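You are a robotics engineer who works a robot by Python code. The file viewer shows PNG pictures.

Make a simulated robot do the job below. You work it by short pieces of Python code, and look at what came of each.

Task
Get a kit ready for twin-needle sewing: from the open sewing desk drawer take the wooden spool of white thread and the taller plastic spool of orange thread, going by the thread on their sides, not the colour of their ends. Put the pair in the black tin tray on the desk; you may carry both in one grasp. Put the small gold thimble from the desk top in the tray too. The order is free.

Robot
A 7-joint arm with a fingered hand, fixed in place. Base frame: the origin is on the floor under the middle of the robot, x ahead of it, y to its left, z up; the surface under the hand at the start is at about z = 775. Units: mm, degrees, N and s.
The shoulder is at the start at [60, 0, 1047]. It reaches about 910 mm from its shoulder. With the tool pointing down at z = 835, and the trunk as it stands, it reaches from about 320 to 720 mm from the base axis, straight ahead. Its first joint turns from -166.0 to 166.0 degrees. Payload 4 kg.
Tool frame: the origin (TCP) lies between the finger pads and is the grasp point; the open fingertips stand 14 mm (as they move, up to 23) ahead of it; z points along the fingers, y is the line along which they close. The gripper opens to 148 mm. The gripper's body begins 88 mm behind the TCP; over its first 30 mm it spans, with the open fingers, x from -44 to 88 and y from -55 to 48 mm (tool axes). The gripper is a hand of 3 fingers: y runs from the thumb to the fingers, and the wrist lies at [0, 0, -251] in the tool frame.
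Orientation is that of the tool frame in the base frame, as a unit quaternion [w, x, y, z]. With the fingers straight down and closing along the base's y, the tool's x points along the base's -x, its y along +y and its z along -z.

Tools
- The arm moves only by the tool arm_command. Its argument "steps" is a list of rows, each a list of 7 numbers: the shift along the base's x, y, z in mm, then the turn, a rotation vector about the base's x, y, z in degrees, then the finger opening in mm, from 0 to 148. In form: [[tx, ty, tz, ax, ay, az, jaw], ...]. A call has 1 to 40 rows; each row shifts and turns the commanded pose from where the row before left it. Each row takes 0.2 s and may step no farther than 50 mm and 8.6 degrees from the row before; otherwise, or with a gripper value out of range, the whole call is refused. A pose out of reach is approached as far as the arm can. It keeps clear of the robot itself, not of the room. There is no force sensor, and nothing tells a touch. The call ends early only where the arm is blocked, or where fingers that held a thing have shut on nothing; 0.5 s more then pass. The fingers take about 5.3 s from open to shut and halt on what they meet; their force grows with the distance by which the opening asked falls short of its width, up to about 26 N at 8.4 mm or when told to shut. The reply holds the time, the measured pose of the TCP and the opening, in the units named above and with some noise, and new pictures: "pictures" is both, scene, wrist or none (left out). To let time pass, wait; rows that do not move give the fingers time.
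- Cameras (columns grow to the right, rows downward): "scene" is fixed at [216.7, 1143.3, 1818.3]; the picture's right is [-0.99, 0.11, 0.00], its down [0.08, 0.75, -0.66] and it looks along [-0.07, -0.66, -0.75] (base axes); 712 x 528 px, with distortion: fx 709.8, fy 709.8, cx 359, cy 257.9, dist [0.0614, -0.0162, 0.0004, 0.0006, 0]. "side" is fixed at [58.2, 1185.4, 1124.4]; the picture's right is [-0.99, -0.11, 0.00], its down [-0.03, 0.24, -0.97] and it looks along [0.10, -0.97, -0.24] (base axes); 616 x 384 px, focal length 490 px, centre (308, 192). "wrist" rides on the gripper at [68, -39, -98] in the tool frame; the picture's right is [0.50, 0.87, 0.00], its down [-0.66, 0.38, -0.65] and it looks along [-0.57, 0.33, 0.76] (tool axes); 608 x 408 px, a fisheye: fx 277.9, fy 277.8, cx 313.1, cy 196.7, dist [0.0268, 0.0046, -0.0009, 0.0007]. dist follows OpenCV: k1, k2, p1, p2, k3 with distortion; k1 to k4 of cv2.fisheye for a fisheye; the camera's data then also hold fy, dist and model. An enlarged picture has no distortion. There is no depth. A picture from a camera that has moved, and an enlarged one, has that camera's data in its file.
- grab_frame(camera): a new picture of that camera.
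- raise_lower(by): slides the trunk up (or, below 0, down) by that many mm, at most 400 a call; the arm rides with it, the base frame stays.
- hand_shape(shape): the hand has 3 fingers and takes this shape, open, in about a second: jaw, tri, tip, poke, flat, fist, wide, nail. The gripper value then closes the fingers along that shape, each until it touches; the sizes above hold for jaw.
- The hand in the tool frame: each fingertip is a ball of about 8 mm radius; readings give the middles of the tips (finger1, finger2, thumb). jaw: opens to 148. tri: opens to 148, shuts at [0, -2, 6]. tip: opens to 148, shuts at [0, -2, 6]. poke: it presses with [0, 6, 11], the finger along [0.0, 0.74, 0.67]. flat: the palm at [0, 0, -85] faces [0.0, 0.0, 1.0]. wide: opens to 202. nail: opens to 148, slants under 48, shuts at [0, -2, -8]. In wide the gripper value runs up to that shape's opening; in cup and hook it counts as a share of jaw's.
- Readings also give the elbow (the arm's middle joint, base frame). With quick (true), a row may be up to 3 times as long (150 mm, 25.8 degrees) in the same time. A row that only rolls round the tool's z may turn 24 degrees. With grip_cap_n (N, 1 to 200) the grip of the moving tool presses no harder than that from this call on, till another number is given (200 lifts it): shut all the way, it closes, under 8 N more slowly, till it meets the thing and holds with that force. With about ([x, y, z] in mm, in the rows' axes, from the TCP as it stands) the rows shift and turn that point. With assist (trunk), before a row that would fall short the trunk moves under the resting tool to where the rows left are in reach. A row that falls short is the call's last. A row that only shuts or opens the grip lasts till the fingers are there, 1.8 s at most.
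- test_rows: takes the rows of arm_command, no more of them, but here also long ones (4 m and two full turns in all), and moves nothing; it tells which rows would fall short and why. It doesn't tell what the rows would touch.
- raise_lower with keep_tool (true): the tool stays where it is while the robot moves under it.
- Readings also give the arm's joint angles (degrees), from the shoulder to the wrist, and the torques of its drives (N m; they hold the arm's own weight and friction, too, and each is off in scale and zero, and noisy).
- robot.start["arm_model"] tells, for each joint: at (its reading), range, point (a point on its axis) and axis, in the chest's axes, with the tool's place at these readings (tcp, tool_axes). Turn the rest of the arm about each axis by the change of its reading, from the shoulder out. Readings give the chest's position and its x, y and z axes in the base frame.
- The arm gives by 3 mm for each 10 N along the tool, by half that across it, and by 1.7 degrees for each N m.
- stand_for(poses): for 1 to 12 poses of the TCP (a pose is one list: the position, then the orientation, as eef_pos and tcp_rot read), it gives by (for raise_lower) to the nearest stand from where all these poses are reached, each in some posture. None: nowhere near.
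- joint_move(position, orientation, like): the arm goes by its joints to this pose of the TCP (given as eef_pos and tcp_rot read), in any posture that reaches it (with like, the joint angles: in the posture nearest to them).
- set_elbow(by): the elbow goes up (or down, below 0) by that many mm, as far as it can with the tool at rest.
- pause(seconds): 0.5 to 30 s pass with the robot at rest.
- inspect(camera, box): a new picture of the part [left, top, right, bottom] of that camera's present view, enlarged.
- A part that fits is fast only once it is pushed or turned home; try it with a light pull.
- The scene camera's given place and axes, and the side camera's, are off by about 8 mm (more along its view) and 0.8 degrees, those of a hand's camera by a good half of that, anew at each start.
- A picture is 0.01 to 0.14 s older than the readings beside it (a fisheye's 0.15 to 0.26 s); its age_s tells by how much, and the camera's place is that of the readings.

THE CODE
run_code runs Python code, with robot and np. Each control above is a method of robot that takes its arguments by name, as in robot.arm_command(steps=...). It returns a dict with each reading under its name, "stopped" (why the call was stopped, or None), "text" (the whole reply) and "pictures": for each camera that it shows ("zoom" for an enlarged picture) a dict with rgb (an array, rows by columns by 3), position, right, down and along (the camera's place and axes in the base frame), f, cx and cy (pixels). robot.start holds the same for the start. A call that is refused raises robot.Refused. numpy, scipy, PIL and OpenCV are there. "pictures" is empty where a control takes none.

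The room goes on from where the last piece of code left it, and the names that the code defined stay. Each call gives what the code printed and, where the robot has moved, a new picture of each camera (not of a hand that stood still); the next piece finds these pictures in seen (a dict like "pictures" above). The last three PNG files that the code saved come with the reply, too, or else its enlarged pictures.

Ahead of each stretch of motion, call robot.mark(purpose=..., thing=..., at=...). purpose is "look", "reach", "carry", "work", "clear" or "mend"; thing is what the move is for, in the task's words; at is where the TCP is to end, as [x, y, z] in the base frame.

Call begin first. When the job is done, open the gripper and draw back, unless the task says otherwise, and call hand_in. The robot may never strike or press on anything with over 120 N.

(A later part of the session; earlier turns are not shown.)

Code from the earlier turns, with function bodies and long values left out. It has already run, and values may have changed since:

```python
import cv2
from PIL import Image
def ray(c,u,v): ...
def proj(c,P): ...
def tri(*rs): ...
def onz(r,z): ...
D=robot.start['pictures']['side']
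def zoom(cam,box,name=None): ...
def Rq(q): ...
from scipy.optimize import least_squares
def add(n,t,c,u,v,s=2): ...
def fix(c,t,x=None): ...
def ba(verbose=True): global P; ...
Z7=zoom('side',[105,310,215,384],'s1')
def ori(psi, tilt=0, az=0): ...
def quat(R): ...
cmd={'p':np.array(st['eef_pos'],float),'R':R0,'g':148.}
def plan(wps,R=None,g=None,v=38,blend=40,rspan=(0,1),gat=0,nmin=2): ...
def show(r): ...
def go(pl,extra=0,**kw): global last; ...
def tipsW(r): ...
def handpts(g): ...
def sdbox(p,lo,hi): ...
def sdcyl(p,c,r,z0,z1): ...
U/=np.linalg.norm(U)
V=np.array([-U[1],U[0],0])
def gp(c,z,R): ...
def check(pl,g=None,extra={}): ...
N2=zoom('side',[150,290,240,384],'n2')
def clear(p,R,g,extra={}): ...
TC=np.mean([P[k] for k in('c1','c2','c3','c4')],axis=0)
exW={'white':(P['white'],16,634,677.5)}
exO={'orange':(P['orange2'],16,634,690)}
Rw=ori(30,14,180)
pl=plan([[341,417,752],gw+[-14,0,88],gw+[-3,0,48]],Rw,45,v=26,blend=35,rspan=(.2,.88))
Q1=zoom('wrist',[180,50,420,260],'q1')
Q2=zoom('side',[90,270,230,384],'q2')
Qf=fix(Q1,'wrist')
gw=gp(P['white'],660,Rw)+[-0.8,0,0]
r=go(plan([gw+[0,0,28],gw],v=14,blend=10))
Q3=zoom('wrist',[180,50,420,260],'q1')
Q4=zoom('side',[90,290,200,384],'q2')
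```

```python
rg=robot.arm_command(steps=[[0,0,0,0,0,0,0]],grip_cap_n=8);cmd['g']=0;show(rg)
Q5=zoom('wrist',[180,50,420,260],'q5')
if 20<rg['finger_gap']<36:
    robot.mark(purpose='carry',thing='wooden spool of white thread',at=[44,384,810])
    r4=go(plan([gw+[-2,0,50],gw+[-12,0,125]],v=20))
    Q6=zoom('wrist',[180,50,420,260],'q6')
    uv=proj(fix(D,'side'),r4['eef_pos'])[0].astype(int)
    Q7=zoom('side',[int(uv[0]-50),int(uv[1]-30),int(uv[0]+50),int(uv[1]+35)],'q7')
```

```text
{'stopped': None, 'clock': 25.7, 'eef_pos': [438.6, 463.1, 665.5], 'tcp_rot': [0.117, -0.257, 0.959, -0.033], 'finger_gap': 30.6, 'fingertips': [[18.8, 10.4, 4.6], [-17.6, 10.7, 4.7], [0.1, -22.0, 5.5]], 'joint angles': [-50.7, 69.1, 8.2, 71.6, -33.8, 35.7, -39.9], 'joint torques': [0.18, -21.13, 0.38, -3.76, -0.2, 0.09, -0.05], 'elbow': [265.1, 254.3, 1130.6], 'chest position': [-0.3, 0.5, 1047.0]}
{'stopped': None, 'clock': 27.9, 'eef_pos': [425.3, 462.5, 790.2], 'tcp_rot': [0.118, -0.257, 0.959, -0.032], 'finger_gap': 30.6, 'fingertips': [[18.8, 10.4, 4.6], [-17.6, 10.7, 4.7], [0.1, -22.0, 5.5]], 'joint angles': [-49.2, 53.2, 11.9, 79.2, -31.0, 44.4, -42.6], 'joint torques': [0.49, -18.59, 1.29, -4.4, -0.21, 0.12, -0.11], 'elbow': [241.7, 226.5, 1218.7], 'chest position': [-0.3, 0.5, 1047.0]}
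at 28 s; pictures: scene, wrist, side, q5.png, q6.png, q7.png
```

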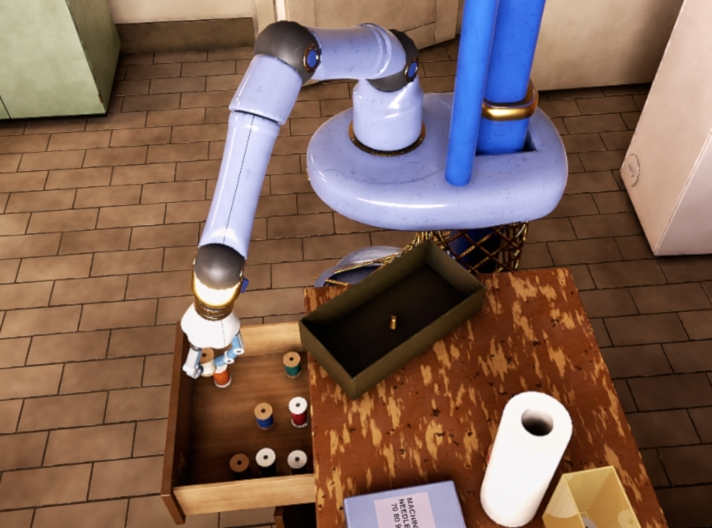

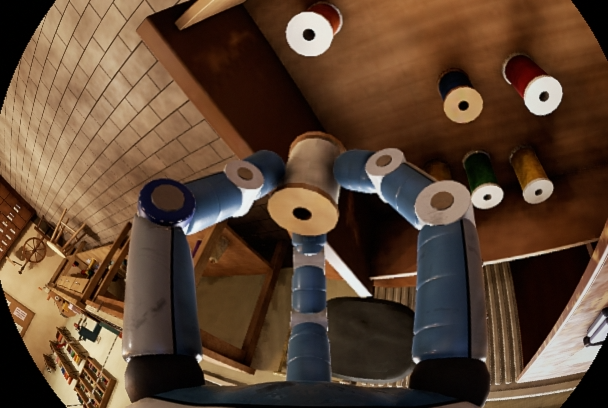

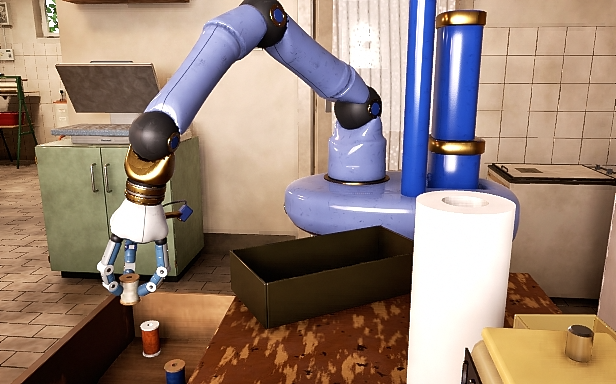

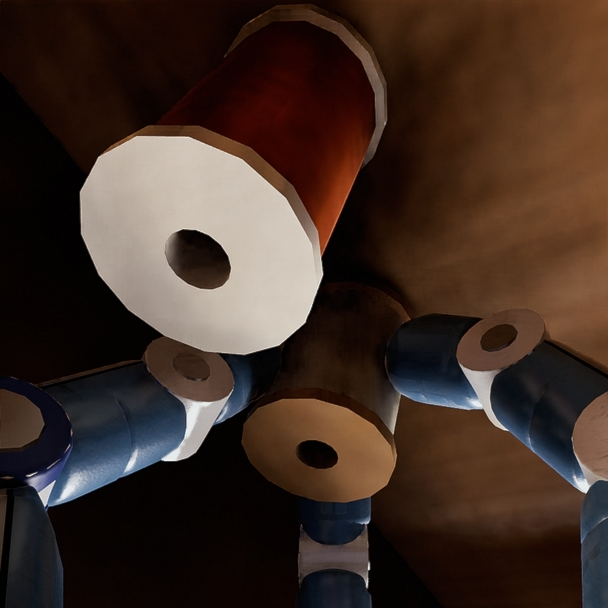

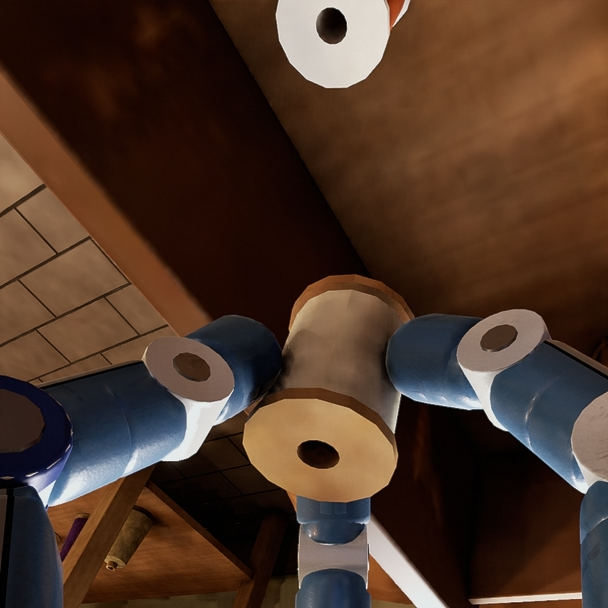

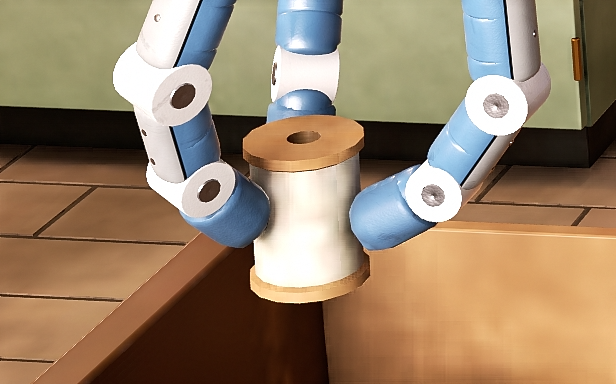

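```python
def circ(c,a,r=15.9,n=360):
    a=a/np.linalg.norm(a);e=np.cross(a,[1,0,0]);e/=np.linalg.norm(e);f=np.cross(a,e);t=np.linspace(0,2*np.pi,n)
    return c+r*(np.outer(np.cos(t),e)+np.outer(np.sin(t),f))
def dcurve(cam,pts,uv):
    q=proj(cam,pts).astype(np.float32)
    return np.array([cv2.pointPolygonTest(q,(float(u),float(v)),True) for u,v in uv])
# heights from the standing spools
for n,cam,uv in(('white',fix(Q4,'side'),[(250,341)]),('white',fix(Q2,'side'),[(208,349)]),('orange2',fix(N2,'side'),[(133,275)]),('orange',fix(Z7,'side'),[(495,261)])):
    hs=np.arange(35,62,.25);d=[abs(dcurve(cam,circ(P[n]-[0,0,h],np.array([0,0,1.])),uv)).sum() for h in hs];print(n,hs[np.argmin(d)],proj(cam,P[n]))
def fitspool(x0,h,tops,bots):
    def res(x):
        a=np.array([x[3],x[4],1]);a/=np.linalg.norm(a);r=[]
        for (cam,uv),(_,b) in zip(tops,bots):
            off=proj(cam,x[:3])[0]-uv;r.append(off/3);r.append(dcurve(cam,circ(x[:3]-a*h,a),np.array(b)+off))
        return np.concatenate(r)
    s=least_squares(res,np.r_[x0,.01,.01],diff_step=[1e-3,1e-3,1e-3,.3,.3]);print(s.x[:3].round(1),np.degrees(s.x[3:]).round(1),s.fun.round(1));return s.x
c6,c7=fix(Q6,'wrist'),fix(Q7,'side')
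for h in(42,43,44): xw=fitspool(np.array(r4['eef_pos'])+[1.4,0,10.5],h,[(c6,(318,454)),(c7,(303,137))],[(c6,[(350,275),(308,284),(392,287),(291,312)]),(c7,[(310,302),(250,286),(370,273)])])
```

```text
white 61.5 [[239.3378084  230.64701868]]
white 42.0 [[200.7832737  257.57611412]]
orange2 55.0 [[124.89344034 143.29066291]]
orange 55.5 [[488.7272914   89.47847155]]
[426.7 463.8 802.8] [-2.5 -0. ] [ 0.4 -0.4  1.9 -0.7 -0.8 -0.2 -0.7  0.1 -0.2  0.3 -0.2]
[427.2 464.  802. ] [-2.7  0. ] [ 0.3 -1.2  2.6 -0.3 -0.4 -0.6 -1.2  1.1  3.1  1.1 -0.4]
[427.7 464.1 801.1] [-3.   0.1] [ 0.1 -2.   3.3  0.1 -0.1 -0.8 -1.8  2.2  6.4  0.9 -1.4]
at 28 s; pictures: none, as the robot has not moved
```

```python
thim=np.array([97,418,800.]);exT={'thimble':(thim,10,778,800)}
Rpw=ori(63,11.5,213)
sw=TC+78*U;pw=np.array([sw[0],sw[1],808.0]);print(pw)
pl=plan([[400,462,912],[pw[0],pw[1],912],pw+[0,0,14]],Rpw,0,v=34,blend=50,rspan=(.1,.75))
pl[0].extend([[0,0,-7,0,0,0,0],[0,0,-4,0,0,0,0],[0,0,-3,0,0,0,0]]);pl[1]['p']=pw
print(clear(pw,Rpw,45,exT))
if check(pl,g=30,extra=exT):
    robot.mark(purpose='carry',thing='wooden spool of white thread',at=pw.round(1).tolist())
    r5=go(pl)
    Q8=zoom('wrist',[180,50,420,260]);Image.fromarray(((Q8['rgb']/255.)**0.6*255).astype('uint8')).save('q8.png')
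    Q9=zoom('scene',[300,280,420,390],'q9')
```

```text
[163.74103264 461.45506823 808.        ]
{'front': 273.9, 'sidew': 106.6, 'desk': 10.7, 'tray': 12.4, 'teal': 147.2, 'blue': 184.4, 'red': 136.5, 'thimble': 14.8}
18 {'front': 49.6, 'sidew': 93.3, 'desk': 12.2, 'tray': 14.4, 'teal': 141.5, 'blue': 112.9, 'red': 134.9, 'thimble': 20.2} every row is in reach
{'stopped': None, 'clock': 31.7, 'eef_pos': [164.0, 461.9, 808.5], 'tcp_rot': [0.102, -0.519, 0.849, 0.002], 'finger_gap': 30.7, 'fingertips': [[17.9, 10.6, 4.9], [-18.0, 9.2, 4.8], [0.1, -22.0, 5.5]], 'joint angles': [-65.5, 37.1, 20.7, 110.0, -40.7, 33.4, -37.2], 'joint torques': [1.82, -13.15, 0.42, -2.75, -0.18, 0.17, -0.01], 'elbow': [142.2, 214.0, 1292.7], 'chest position': [-0.5, 0.4, 1047.1]}
at 32 s; pictures: scene, wrist, side, q8.png, q9.png
```

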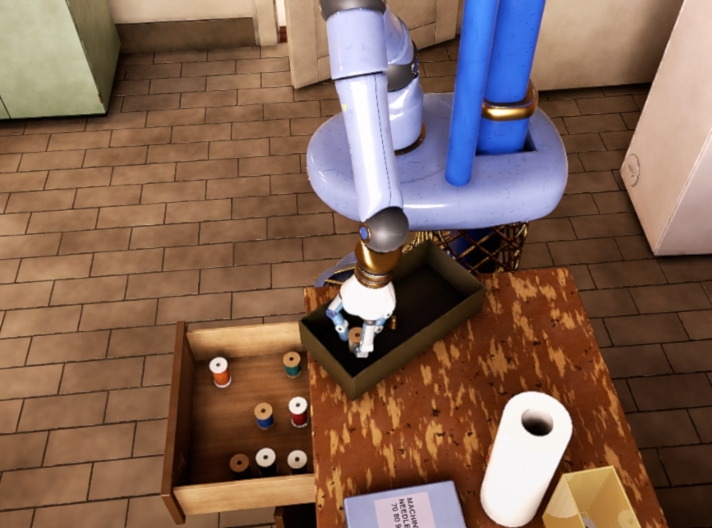

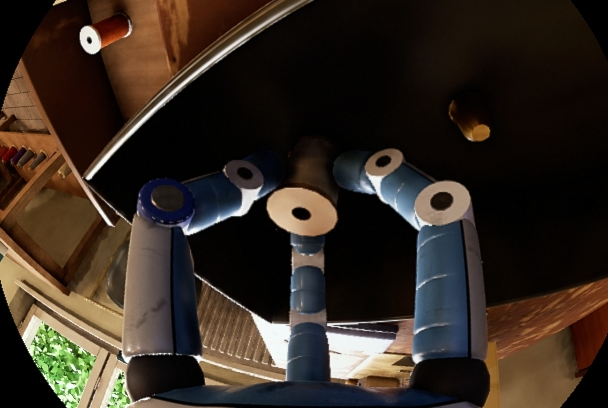

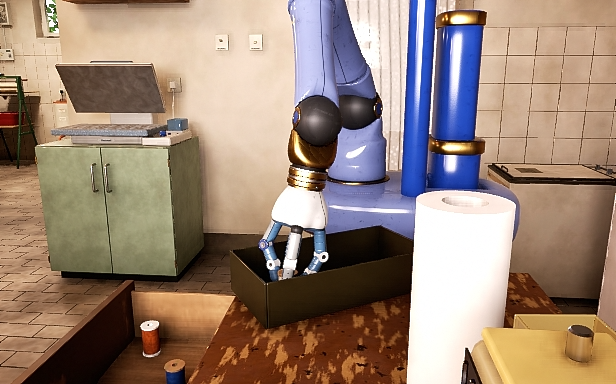

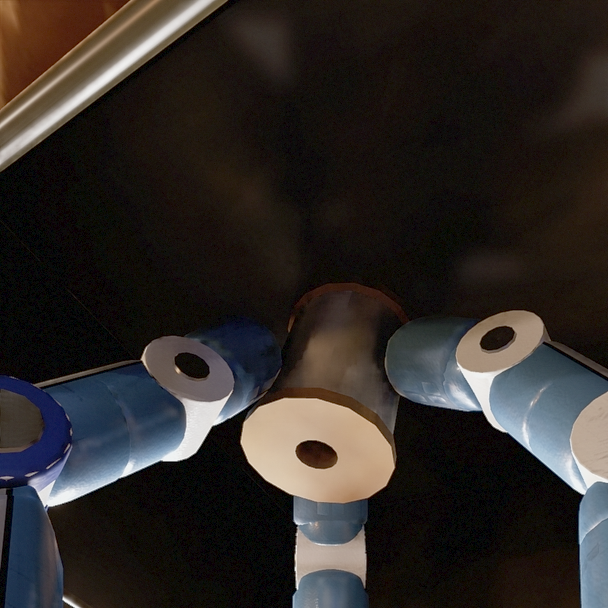

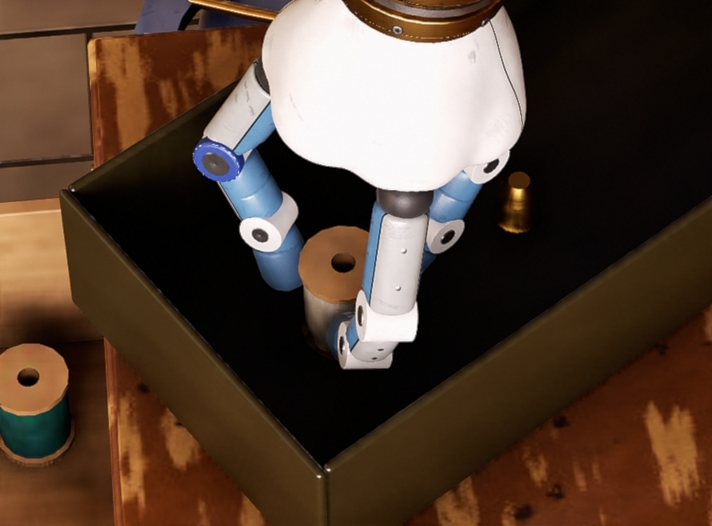

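```python
robot.mark(purpose='clear',thing='wooden spool of white thread',at=[163.7,461.5,860])
r=robot.arm_command(steps=[[0,0,0,0,0,0,45]]);cmd['g']=45;print(r['finger_gap'])
go(plan([pw+[0,0,52]],v=20))
Ro=ori(49,13,140);go_=gp(P['orange2'],672,Ro);print(go_,clear(go_,Ro,45))
pl=plan([[pw[0],pw[1],895],[go_[0]-22,go_[1]+18,895],go_+[-2,2,48]],Ro,45,v=36,blend=55,rspan=(.08,.75))
if check(pl):
    robot.mark(purpose='reach',thing='taller plastic spool of orange thread',at=go_.round(1).tolist())
    r6=go(pl);print(cmd['p'])
    T1=zoom('wrist',[180,50,420,260],'t1');T2=zoom('side',[90,260,230,384],'t2');T3=zoom('scene',[280,230,500,410],'t3')
    print(proj(fix(T1,'wrist'),P['orange2']))
```

```text
46.3
{'stopped': None, 'clock': 34.2, 'eef_pos': [163.3, 461.3, 859.5], 'tcp_rot': [0.103, -0.519, 0.849, 0.003], 'finger_gap': 46.4, 'fingertips': [[26.5, 15.3, 6.2], [-25.8, 15.3, 6.5], [-0.4, -30.4, 5.0]], 'joint angles': [-61.7, 31.4, 25.2, 109.4, -35.7, 39.4, -42.5], 'joint torques': [0.42, -13.0, 1.51, -4.27, -0.11, 0.1, -0.04], 'elbow': [143.4, 189.2, 1315.5], 'chest position': [-0.4, 0.5, 1047.0]}
[421.12164778 412.66152006 677.35903536] {'front': 8.5, 'sidew': 7.4, 'desk': 99.3, 'tray': 77.1, 'teal': 55.3, 'blue': 70.2, 'red': 110.6}
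14 {'front': 13.7, 'sidew': 18.6, 'desk': 66.6, 'tray': 28.9, 'teal': 77.2, 'blue': 85.4, 'red': 123.5} every row is in reach
{'stopped': None, 'clock': 37.5, 'eef_pos': [418.7, 414.6, 724.6], 'tcp_rot': [0.05, -0.413, 0.903, -0.103], 'finger_gap': 46.4, 'fingertips': [[26.5, 15.3, 6.2], [-25.8, 15.3, 6.5], [-0.4, -30.4, 5.0]], 'joint angles': [-46.4, 60.3, 13.7, 79.1, -34.8, 47.7, -60.5], 'joint torques': [0.72, -19.68, 0.46, -3.64, -0.3, 0.13, 0.0], 'elbow': [269.9, 230.9, 1183.8], 'chest position': [-0.3, 0.5, 1047.3]}
[419.12164778 414.66152006 725.35903536]
[[351.42826627 330.99034567]]
at 37 s; pictures: scene, wrist, side, t1.png, t2.png, t3.png
```

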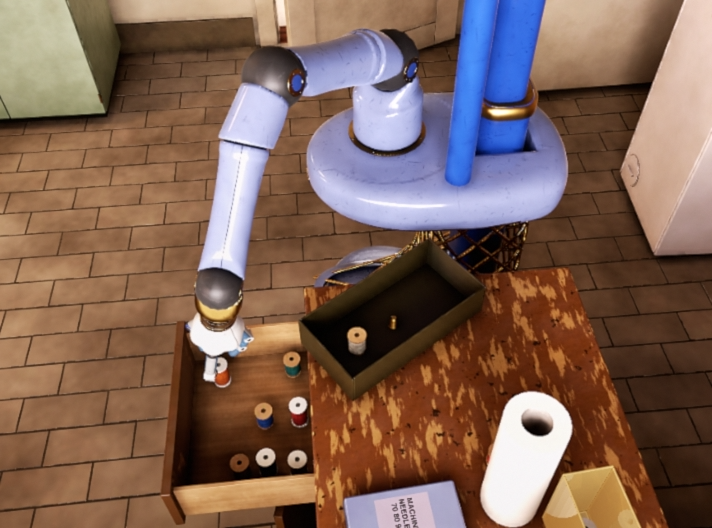

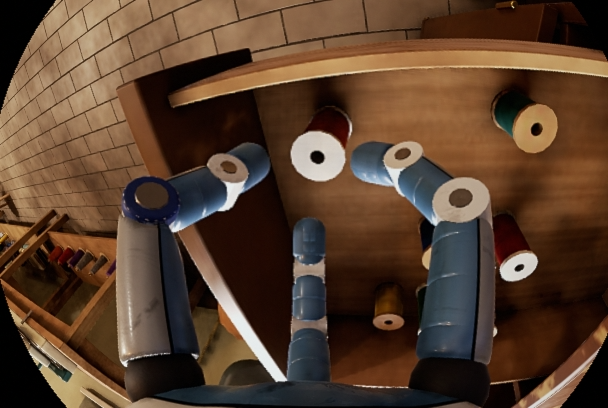

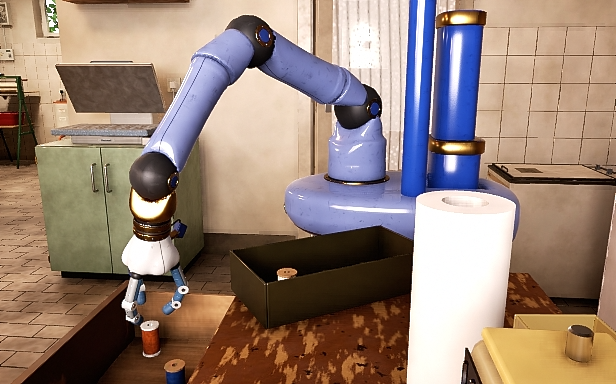

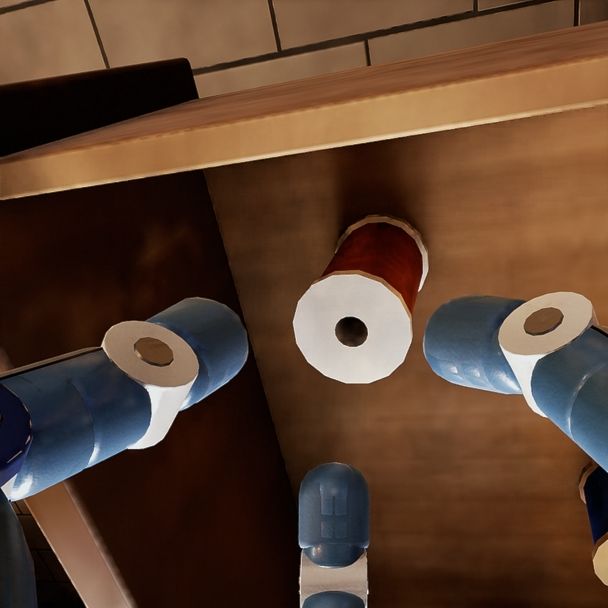

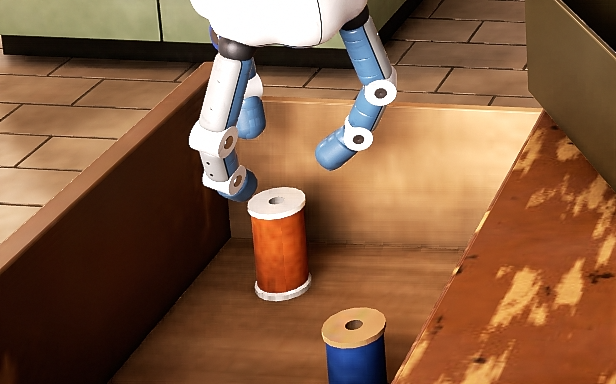

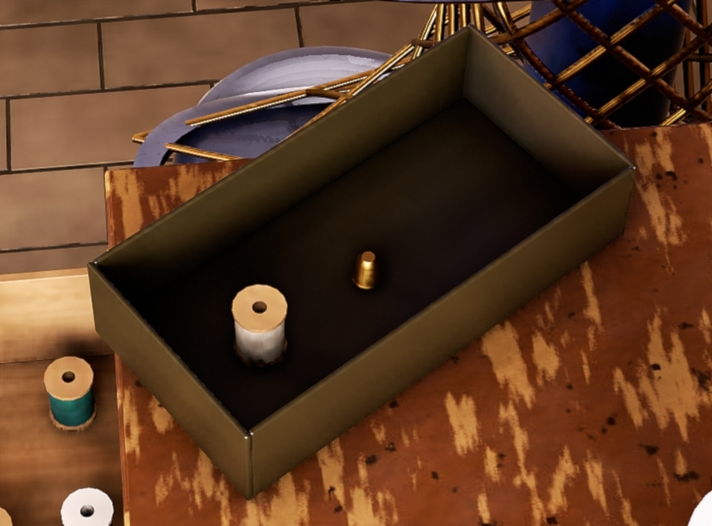

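```python
r=go(plan([go_+[0,0,28],go_],v=14,blend=10))
T4=zoom('wrist',[180,50,420,260],'t4');T5=zoom('side',[100,280,210,374],'t5')
print(proj(fix(T4,'wrist'),P['orange2']),tipsW(r))
```

```text
{'stopped': None, 'clock': 39.1, 'eef_pos': [422.2, 411.9, 676.6], 'tcp_rot': [0.05, -0.413, 0.903, -0.103], 'finger_gap': 46.4, 'fingertips': [[26.5, 15.3, 6.2], [-25.8, 15.3, 6.5], [-0.4, -30.4, 5.0]], 'joint angles': [-47.1, 66.3, 12.2, 76.5, -36.2, 44.1, -59.2], 'joint torques': [0.69, -20.66, 1.2, -2.85, -0.26, 0.1, 0.0], 'elbow': [273.3, 241.1, 1151.5], 'chest position': [-0.3, 0.5, 1047.3]}
[[318.41413277 447.86417322]] [[394.70474854 400.69578625 666.943047  ]
 [428.93784946 440.236581   666.92427977]
 [445.72111558 392.10418522 678.65008273]]
at 39 s; pictures: scene, wrist, side, t4.png, t5.png
```

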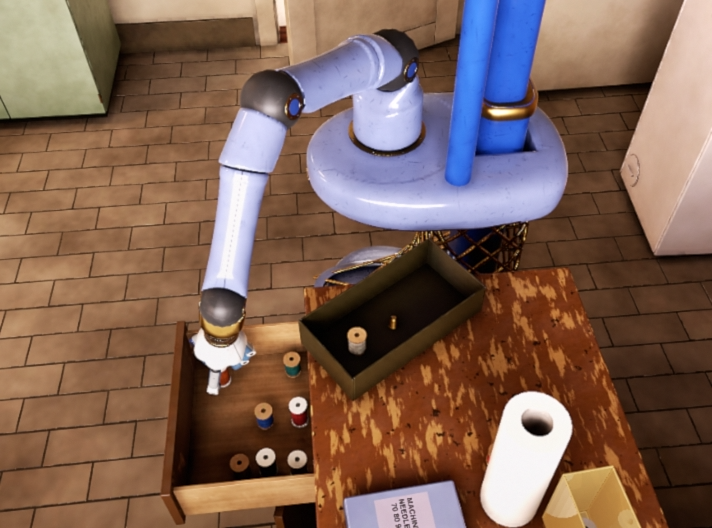

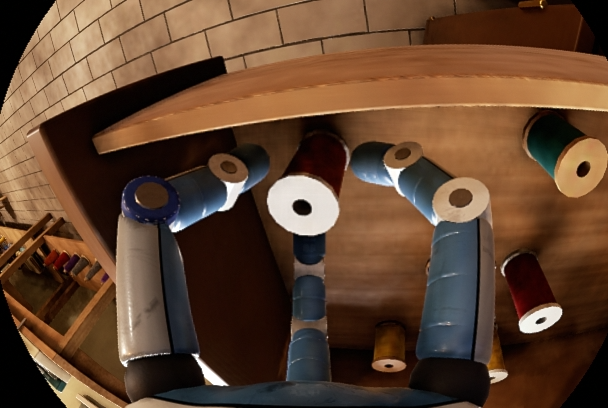

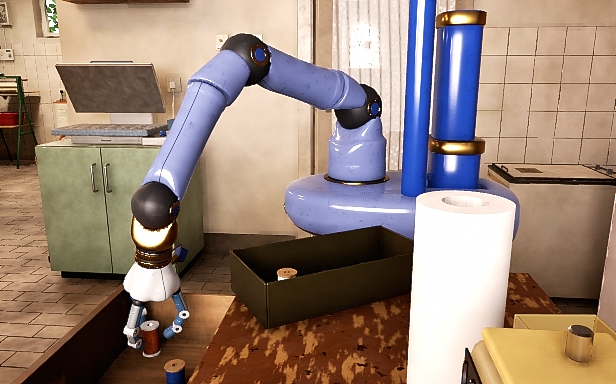

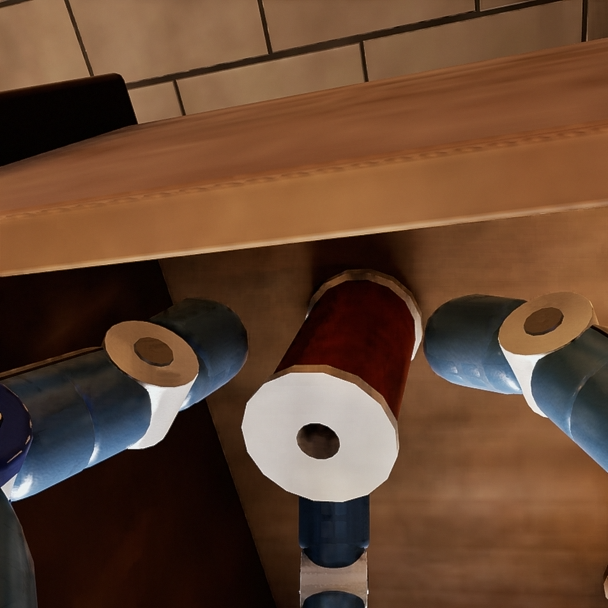

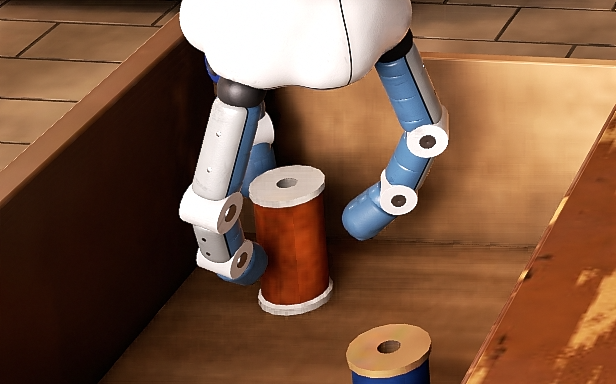

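```python
rg2=robot.arm_command(steps=[[0,0,0,0,0,0,0]],grip_cap_n=8);cmd['g']=0;show(rg2)
T6=zoom('wrist',[180,50,420,260],'t6')
if 20<rg2['finger_gap']<36:
    robot.mark(purpose='carry',thing='taller plastic spool of orange thread',at=[50,380,821])
    r7=go(plan([go_+[-2,2,50],go_+[-10,6,125]],v=20))
    T7=zoom('wrist',[180,50,420,260],'t7')
    uv=proj(fix(D,'side'),r7['eef_pos'])[0].astype(int)
    T8=zoom('side',[int(uv[0]-50),int(uv[1]-28),int(uv[0]+50),int(uv[1]+37)],'t8')
```

```text
{'stopped': None, 'clock': 40.6, 'eef_pos': [422.4, 411.9, 676.8], 'tcp_rot': [0.051, -0.412, 0.904, -0.102], 'finger_gap': 33.0, 'fingertips': [[18.8, 11.6, 5.2], [-18.1, 9.7, 4.6], [0.7, -23.3, 4.6]], 'joint angles': [-47.1, 66.2, 12.2, 76.6, -36.2, 44.1, -59.3], 'joint torques': [0.64, -19.82, 0.98, -3.8, -0.15, 0.16, -0.01], 'elbow': [274.7, 240.0, 1150.6], 'chest position': [-0.3, 0.5, 1047.3]}
{'stopped': None, 'clock': 42.9, 'eef_pos': [411.5, 418.6, 802.9], 'tcp_rot': [0.051, -0.412, 0.904, -0.102], 'finger_gap': 32.8, 'fingertips': [[19.0, 10.0, 5.0], [-18.1, 9.7, 4.6], [0.7, -23.3, 4.6]], 'joint angles': [-45.5, 51.4, 16.3, 81.3, -32.3, 54.4, -62.6], 'joint torques': [0.84, -18.64, 1.71, -4.64, -0.22, 0.33, -0.15], 'elbow': [250.9, 206.0, 1233.6], 'chest position': [-0.4, 0.5, 1047.3]}
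at 43 s; pictures: scene, wrist, side, t6.png, t7.png, t8.png
```

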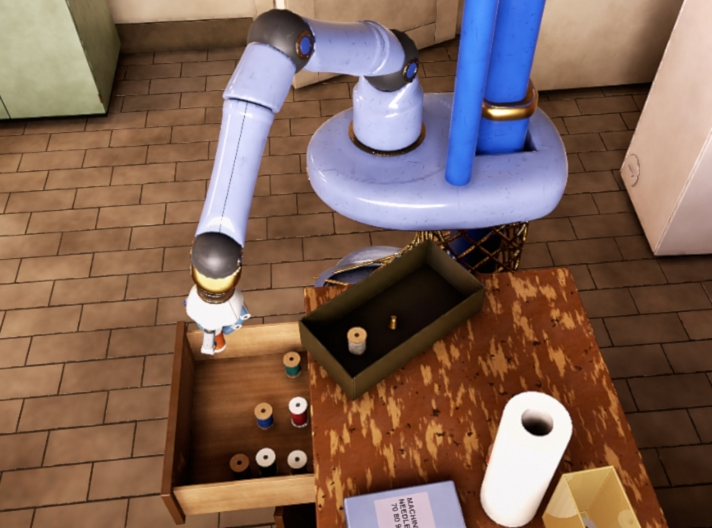

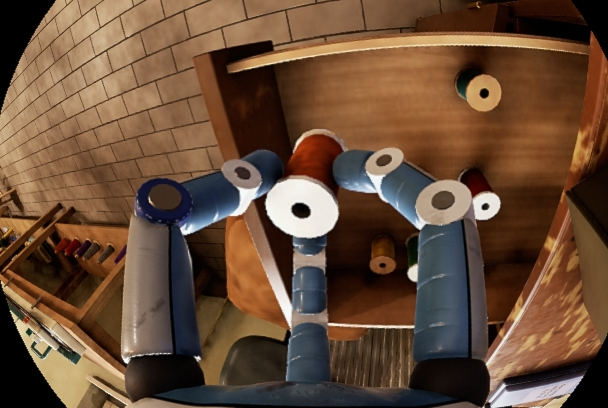

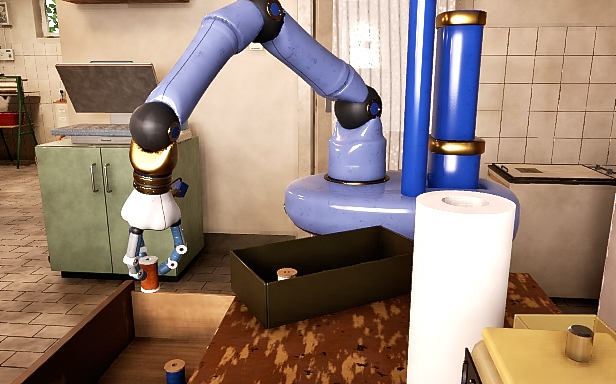

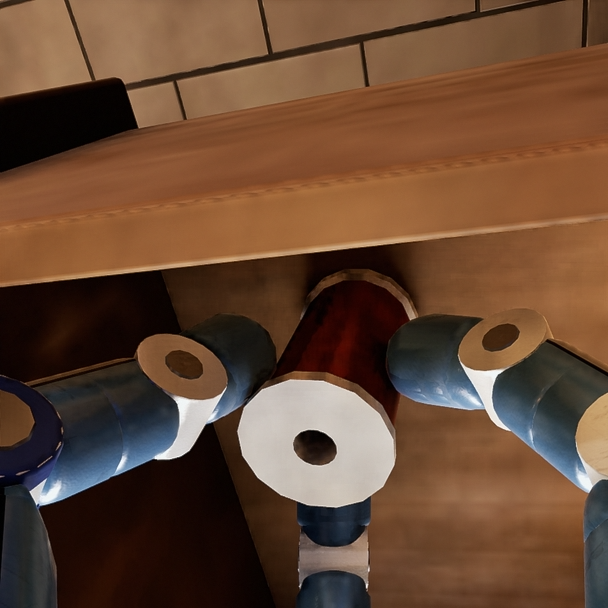

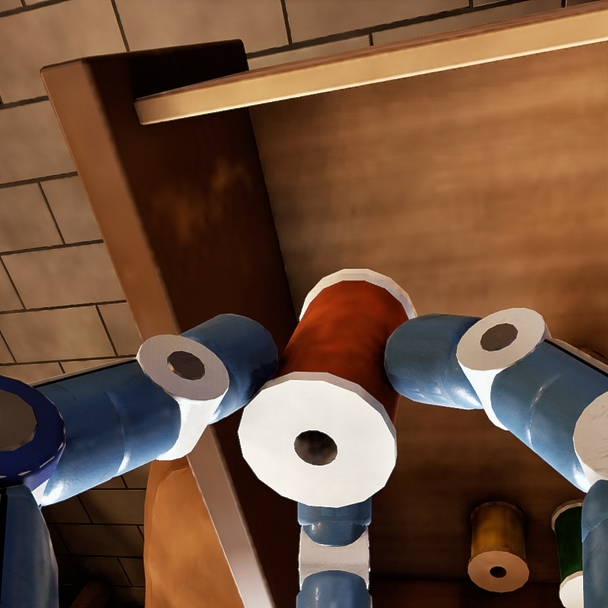

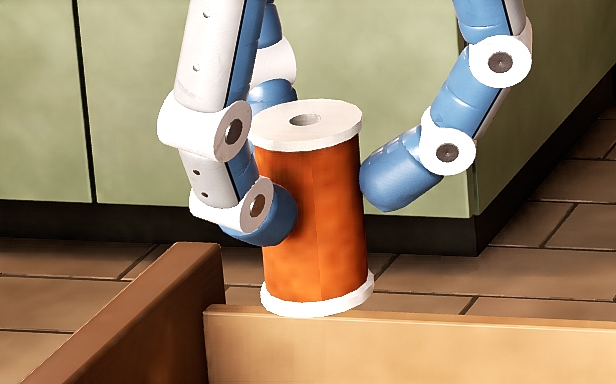

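```python
c6,c7=fix(T7,'wrist'),fix(T8,'side')
xo=fitspool(np.array(r7['eef_pos'])+[0,0,12],55,[(c6,(315.5,447.5)),(c7,(305,119))],[(c6,[(355,268),(321,280),(395,281),(302,308)]),(c7,[(312,318),(261,301),(374,284)])])
Rpo=ori(63,13,154);so=TC-60*U-5*V;po=np.array([so[0],so[1],820.5]);print(po)
exT={'thimble':(thim,10,778,800),'white':(np.array([165,462,0]),16,778,820)}
print(clear(po,Rpo,46,exT))
pl=plan([[385,416,925],[po[0],po[1],925],po+[0,0,14]],Rpo,0,v=36,blend=50,rspan=(.1,.75))
pl[0].extend([[0,0,-7,0,0,0,0],[0,0,-4,0,0,0,0],[0,0,-3,0,0,0,0]]);pl[1]['p']=po
if np.degrees(np.linalg.norm(xo[3:]))<4 and check(pl,g=32,extra=exT):
    robot.mark(purpose='carry',thing='taller plastic spool of orange thread',at=po.round(1).tolist())
    r8=go(pl)
    T9=zoom('wrist',[180,50,420,260]);Image.fromarray(((T9['rgb']/255.)**0.6*255).astype('uint8')).save('t9.png')
    T10=zoom('scene',[350,230,490,350],'t10')
```

```text
[411.6 418.  816.5] [-1.2  1.1] [ 0.1  0.2  0.1  0.5 -0.  -0.9  0.5  0.6 -1.1  0.  -0.6]
[ 50.72294697 382.10828309 820.5       ]
{'front': 388.1, 'sidew': 143.9, 'desk': 25.8, 'tray': 10.3, 'teal': 234.9, 'blue': 307.3, 'red': 251.4, 'thimble': 29.1, 'white': 95.2}
20 {'front': 66.5, 'sidew': 75.0, 'desk': 26.6, 'tray': 12.4, 'teal': 138.0, 'blue': 138.2, 'red': 160.3, 'thimble': 30.3, 'white': 91.6} every row is in reach
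{'stopped': None, 'clock': 47.2, 'eef_pos': [51.7, 381.7, 821.0], 'tcp_rot': [0.061, -0.521, 0.846, -0.095], 'finger_gap': 32.4, 'fingertips': [[19.0, 10.0, 5.0], [-18.0, 9.0, 4.8], [0.7, -23.3, 4.6]], 'joint angles': [-75.0, 34.0, 28.2, 116.3, -36.3, 47.4, -24.8], 'joint torques': [0.85, -12.89, 2.14, -1.9, -0.21, -0.13, -0.02], 'elbow': [100.4, 211.0, 1310.1], 'chest position': [-0.5, 0.3, 1047.4]}
at 47 s; pictures: scene, wrist, side, t9.png, t10.png
```

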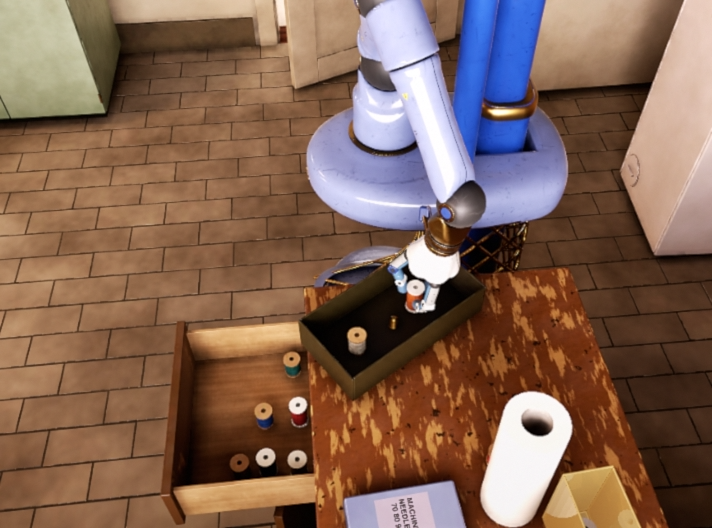

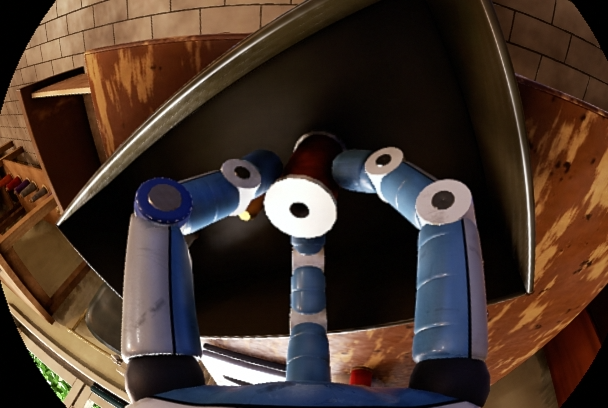

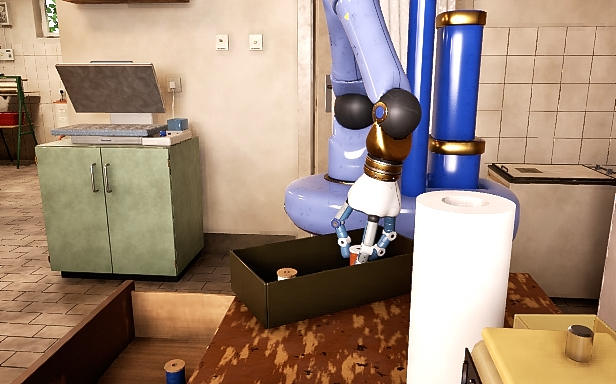

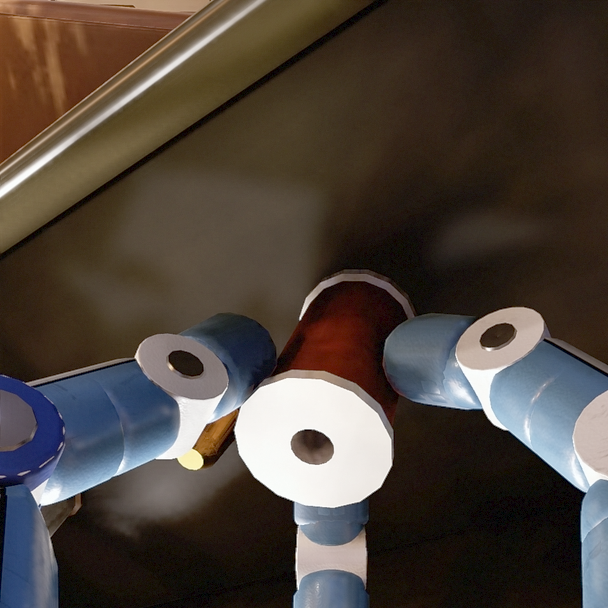

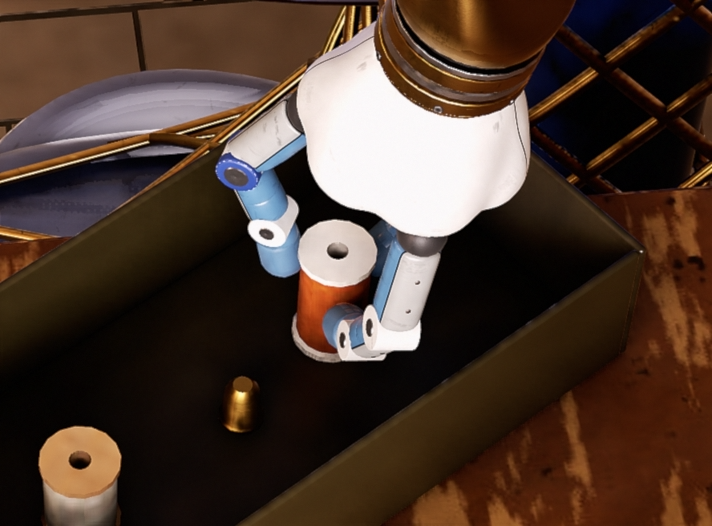

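```python
robot.mark(purpose='clear',thing='taller plastic spool of orange thread',at=[50.7,382.1,975])
r=robot.arm_command(steps=[[0,0,-1,0,0,0,0],[0,0,0,0,0,0,48]]);cmd['g']=48;cmd['p']=po-[0,0,1];show(r)
if r['finger_gap']>44:
    pl=plan([[po[0],po[1],975]],ori(63),70,v=24,rspan=(.4,1),gat=.5)
    if check(pl,extra=exT): go(pl)
X1=zoom('scene',[280,230,500,410],'x1');X2=zoom('scene',[170,330,330,490],'x2');X3=zoom('side',[215,210,435,350],'x3')
```

```text
{'stopped': None, 'clock': 48.7, 'eef_pos': [51.7, 380.9, 818.2], 'tcp_rot': [0.061, -0.521, 0.846, -0.095], 'finger_gap': 46.7, 'fingertips': [[26.8, 16.0, 6.4], [-27.0, 15.9, 5.7], [0.0, -32.1, 5.7]], 'joint angles': [-75.2, 34.3, 28.0, 116.3, -36.5, 47.1, -24.6], 'joint torques': [1.07, -13.87, 2.04, -3.13, -0.04, 0.22, -0.05], 'elbow': [100.2, 212.3, 1309.9], 'chest position': [-0.5, 0.5, 1047.3]}
9 {'front': 387.8, 'sidew': 144.3, 'desk': 27.1, 'tray': 10.6, 'teal': 235.3, 'blue': 307.6, 'red': 251.7, 'thimble': 29.4, 'white': 95.0} every row is in reach
{'stopped': None, 'clock': 50.9, 'eef_pos': [52.9, 381.6, 976.2], 'tcp_rot': [0.004, -0.522, 0.853, 0.001], 'finger_gap': 69.4, 'fingertips': [[36.5, 22.3, 5.6], [-37.3, 21.6, 6.2], [0.4, -42.9, 5.6]], 'joint angles': [-55.2, 11.7, 40.4, 114.1, -9.3, 57.0, -53.0], 'joint torques': [0.75, -7.82, 0.85, -4.86, -0.07, 0.15, -0.01], 'elbow': [95.3, 94.1, 1372.7], 'chest position': [-0.5, 0.3, 1047.3]}
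at 51 s; pictures: scene, wrist, side, x1.png, x2.png, x3.png
```

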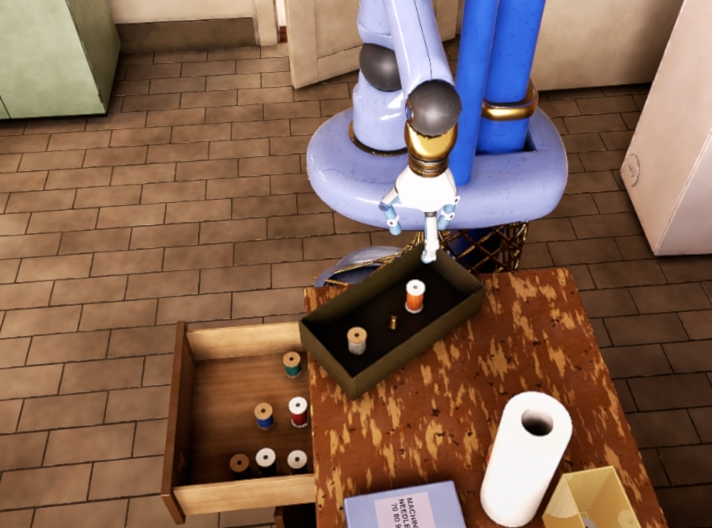

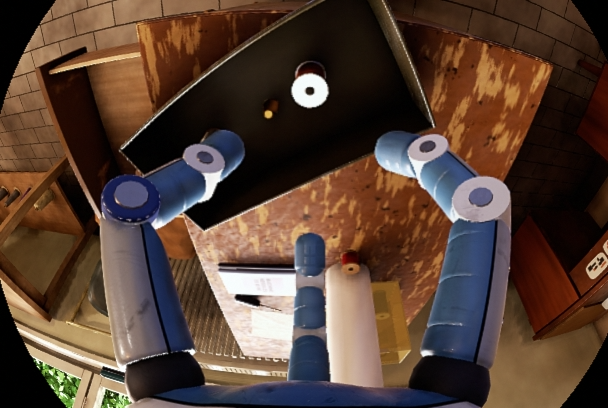

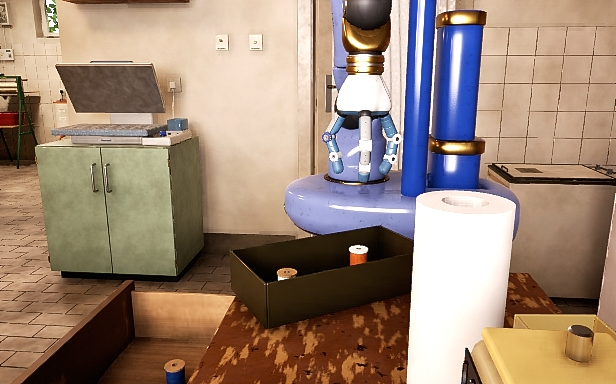

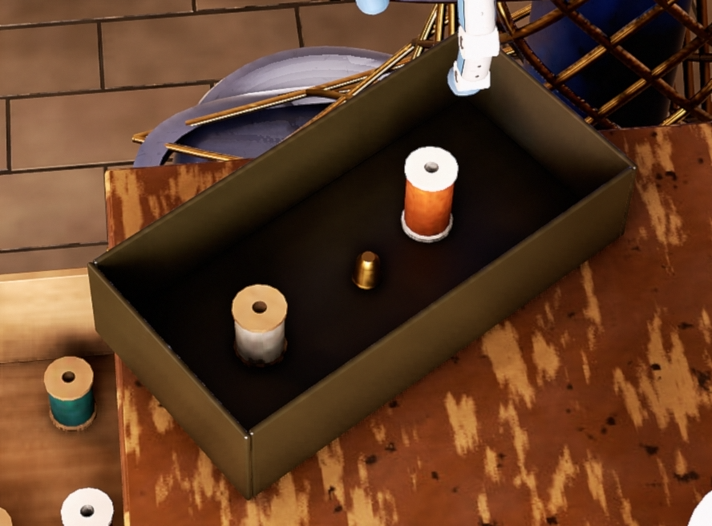

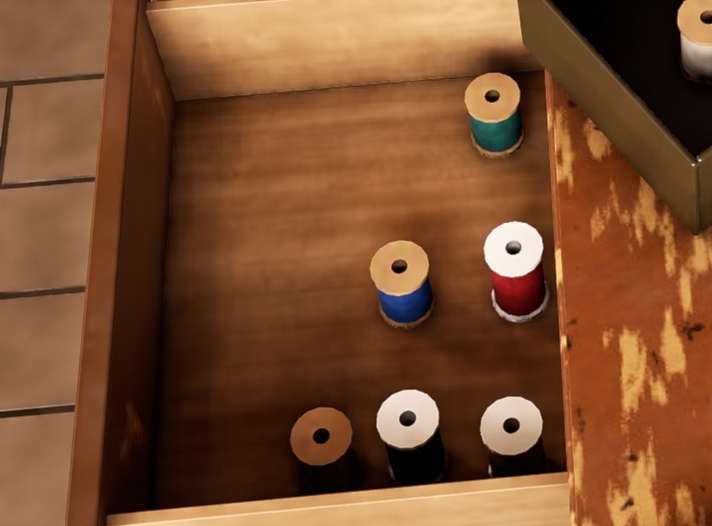

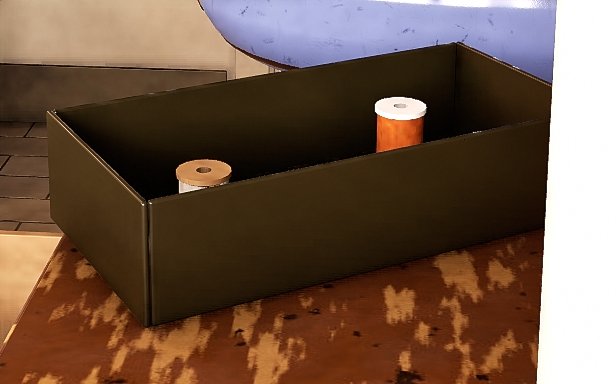

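Request:
hand_in()

```text
Handed in.
```

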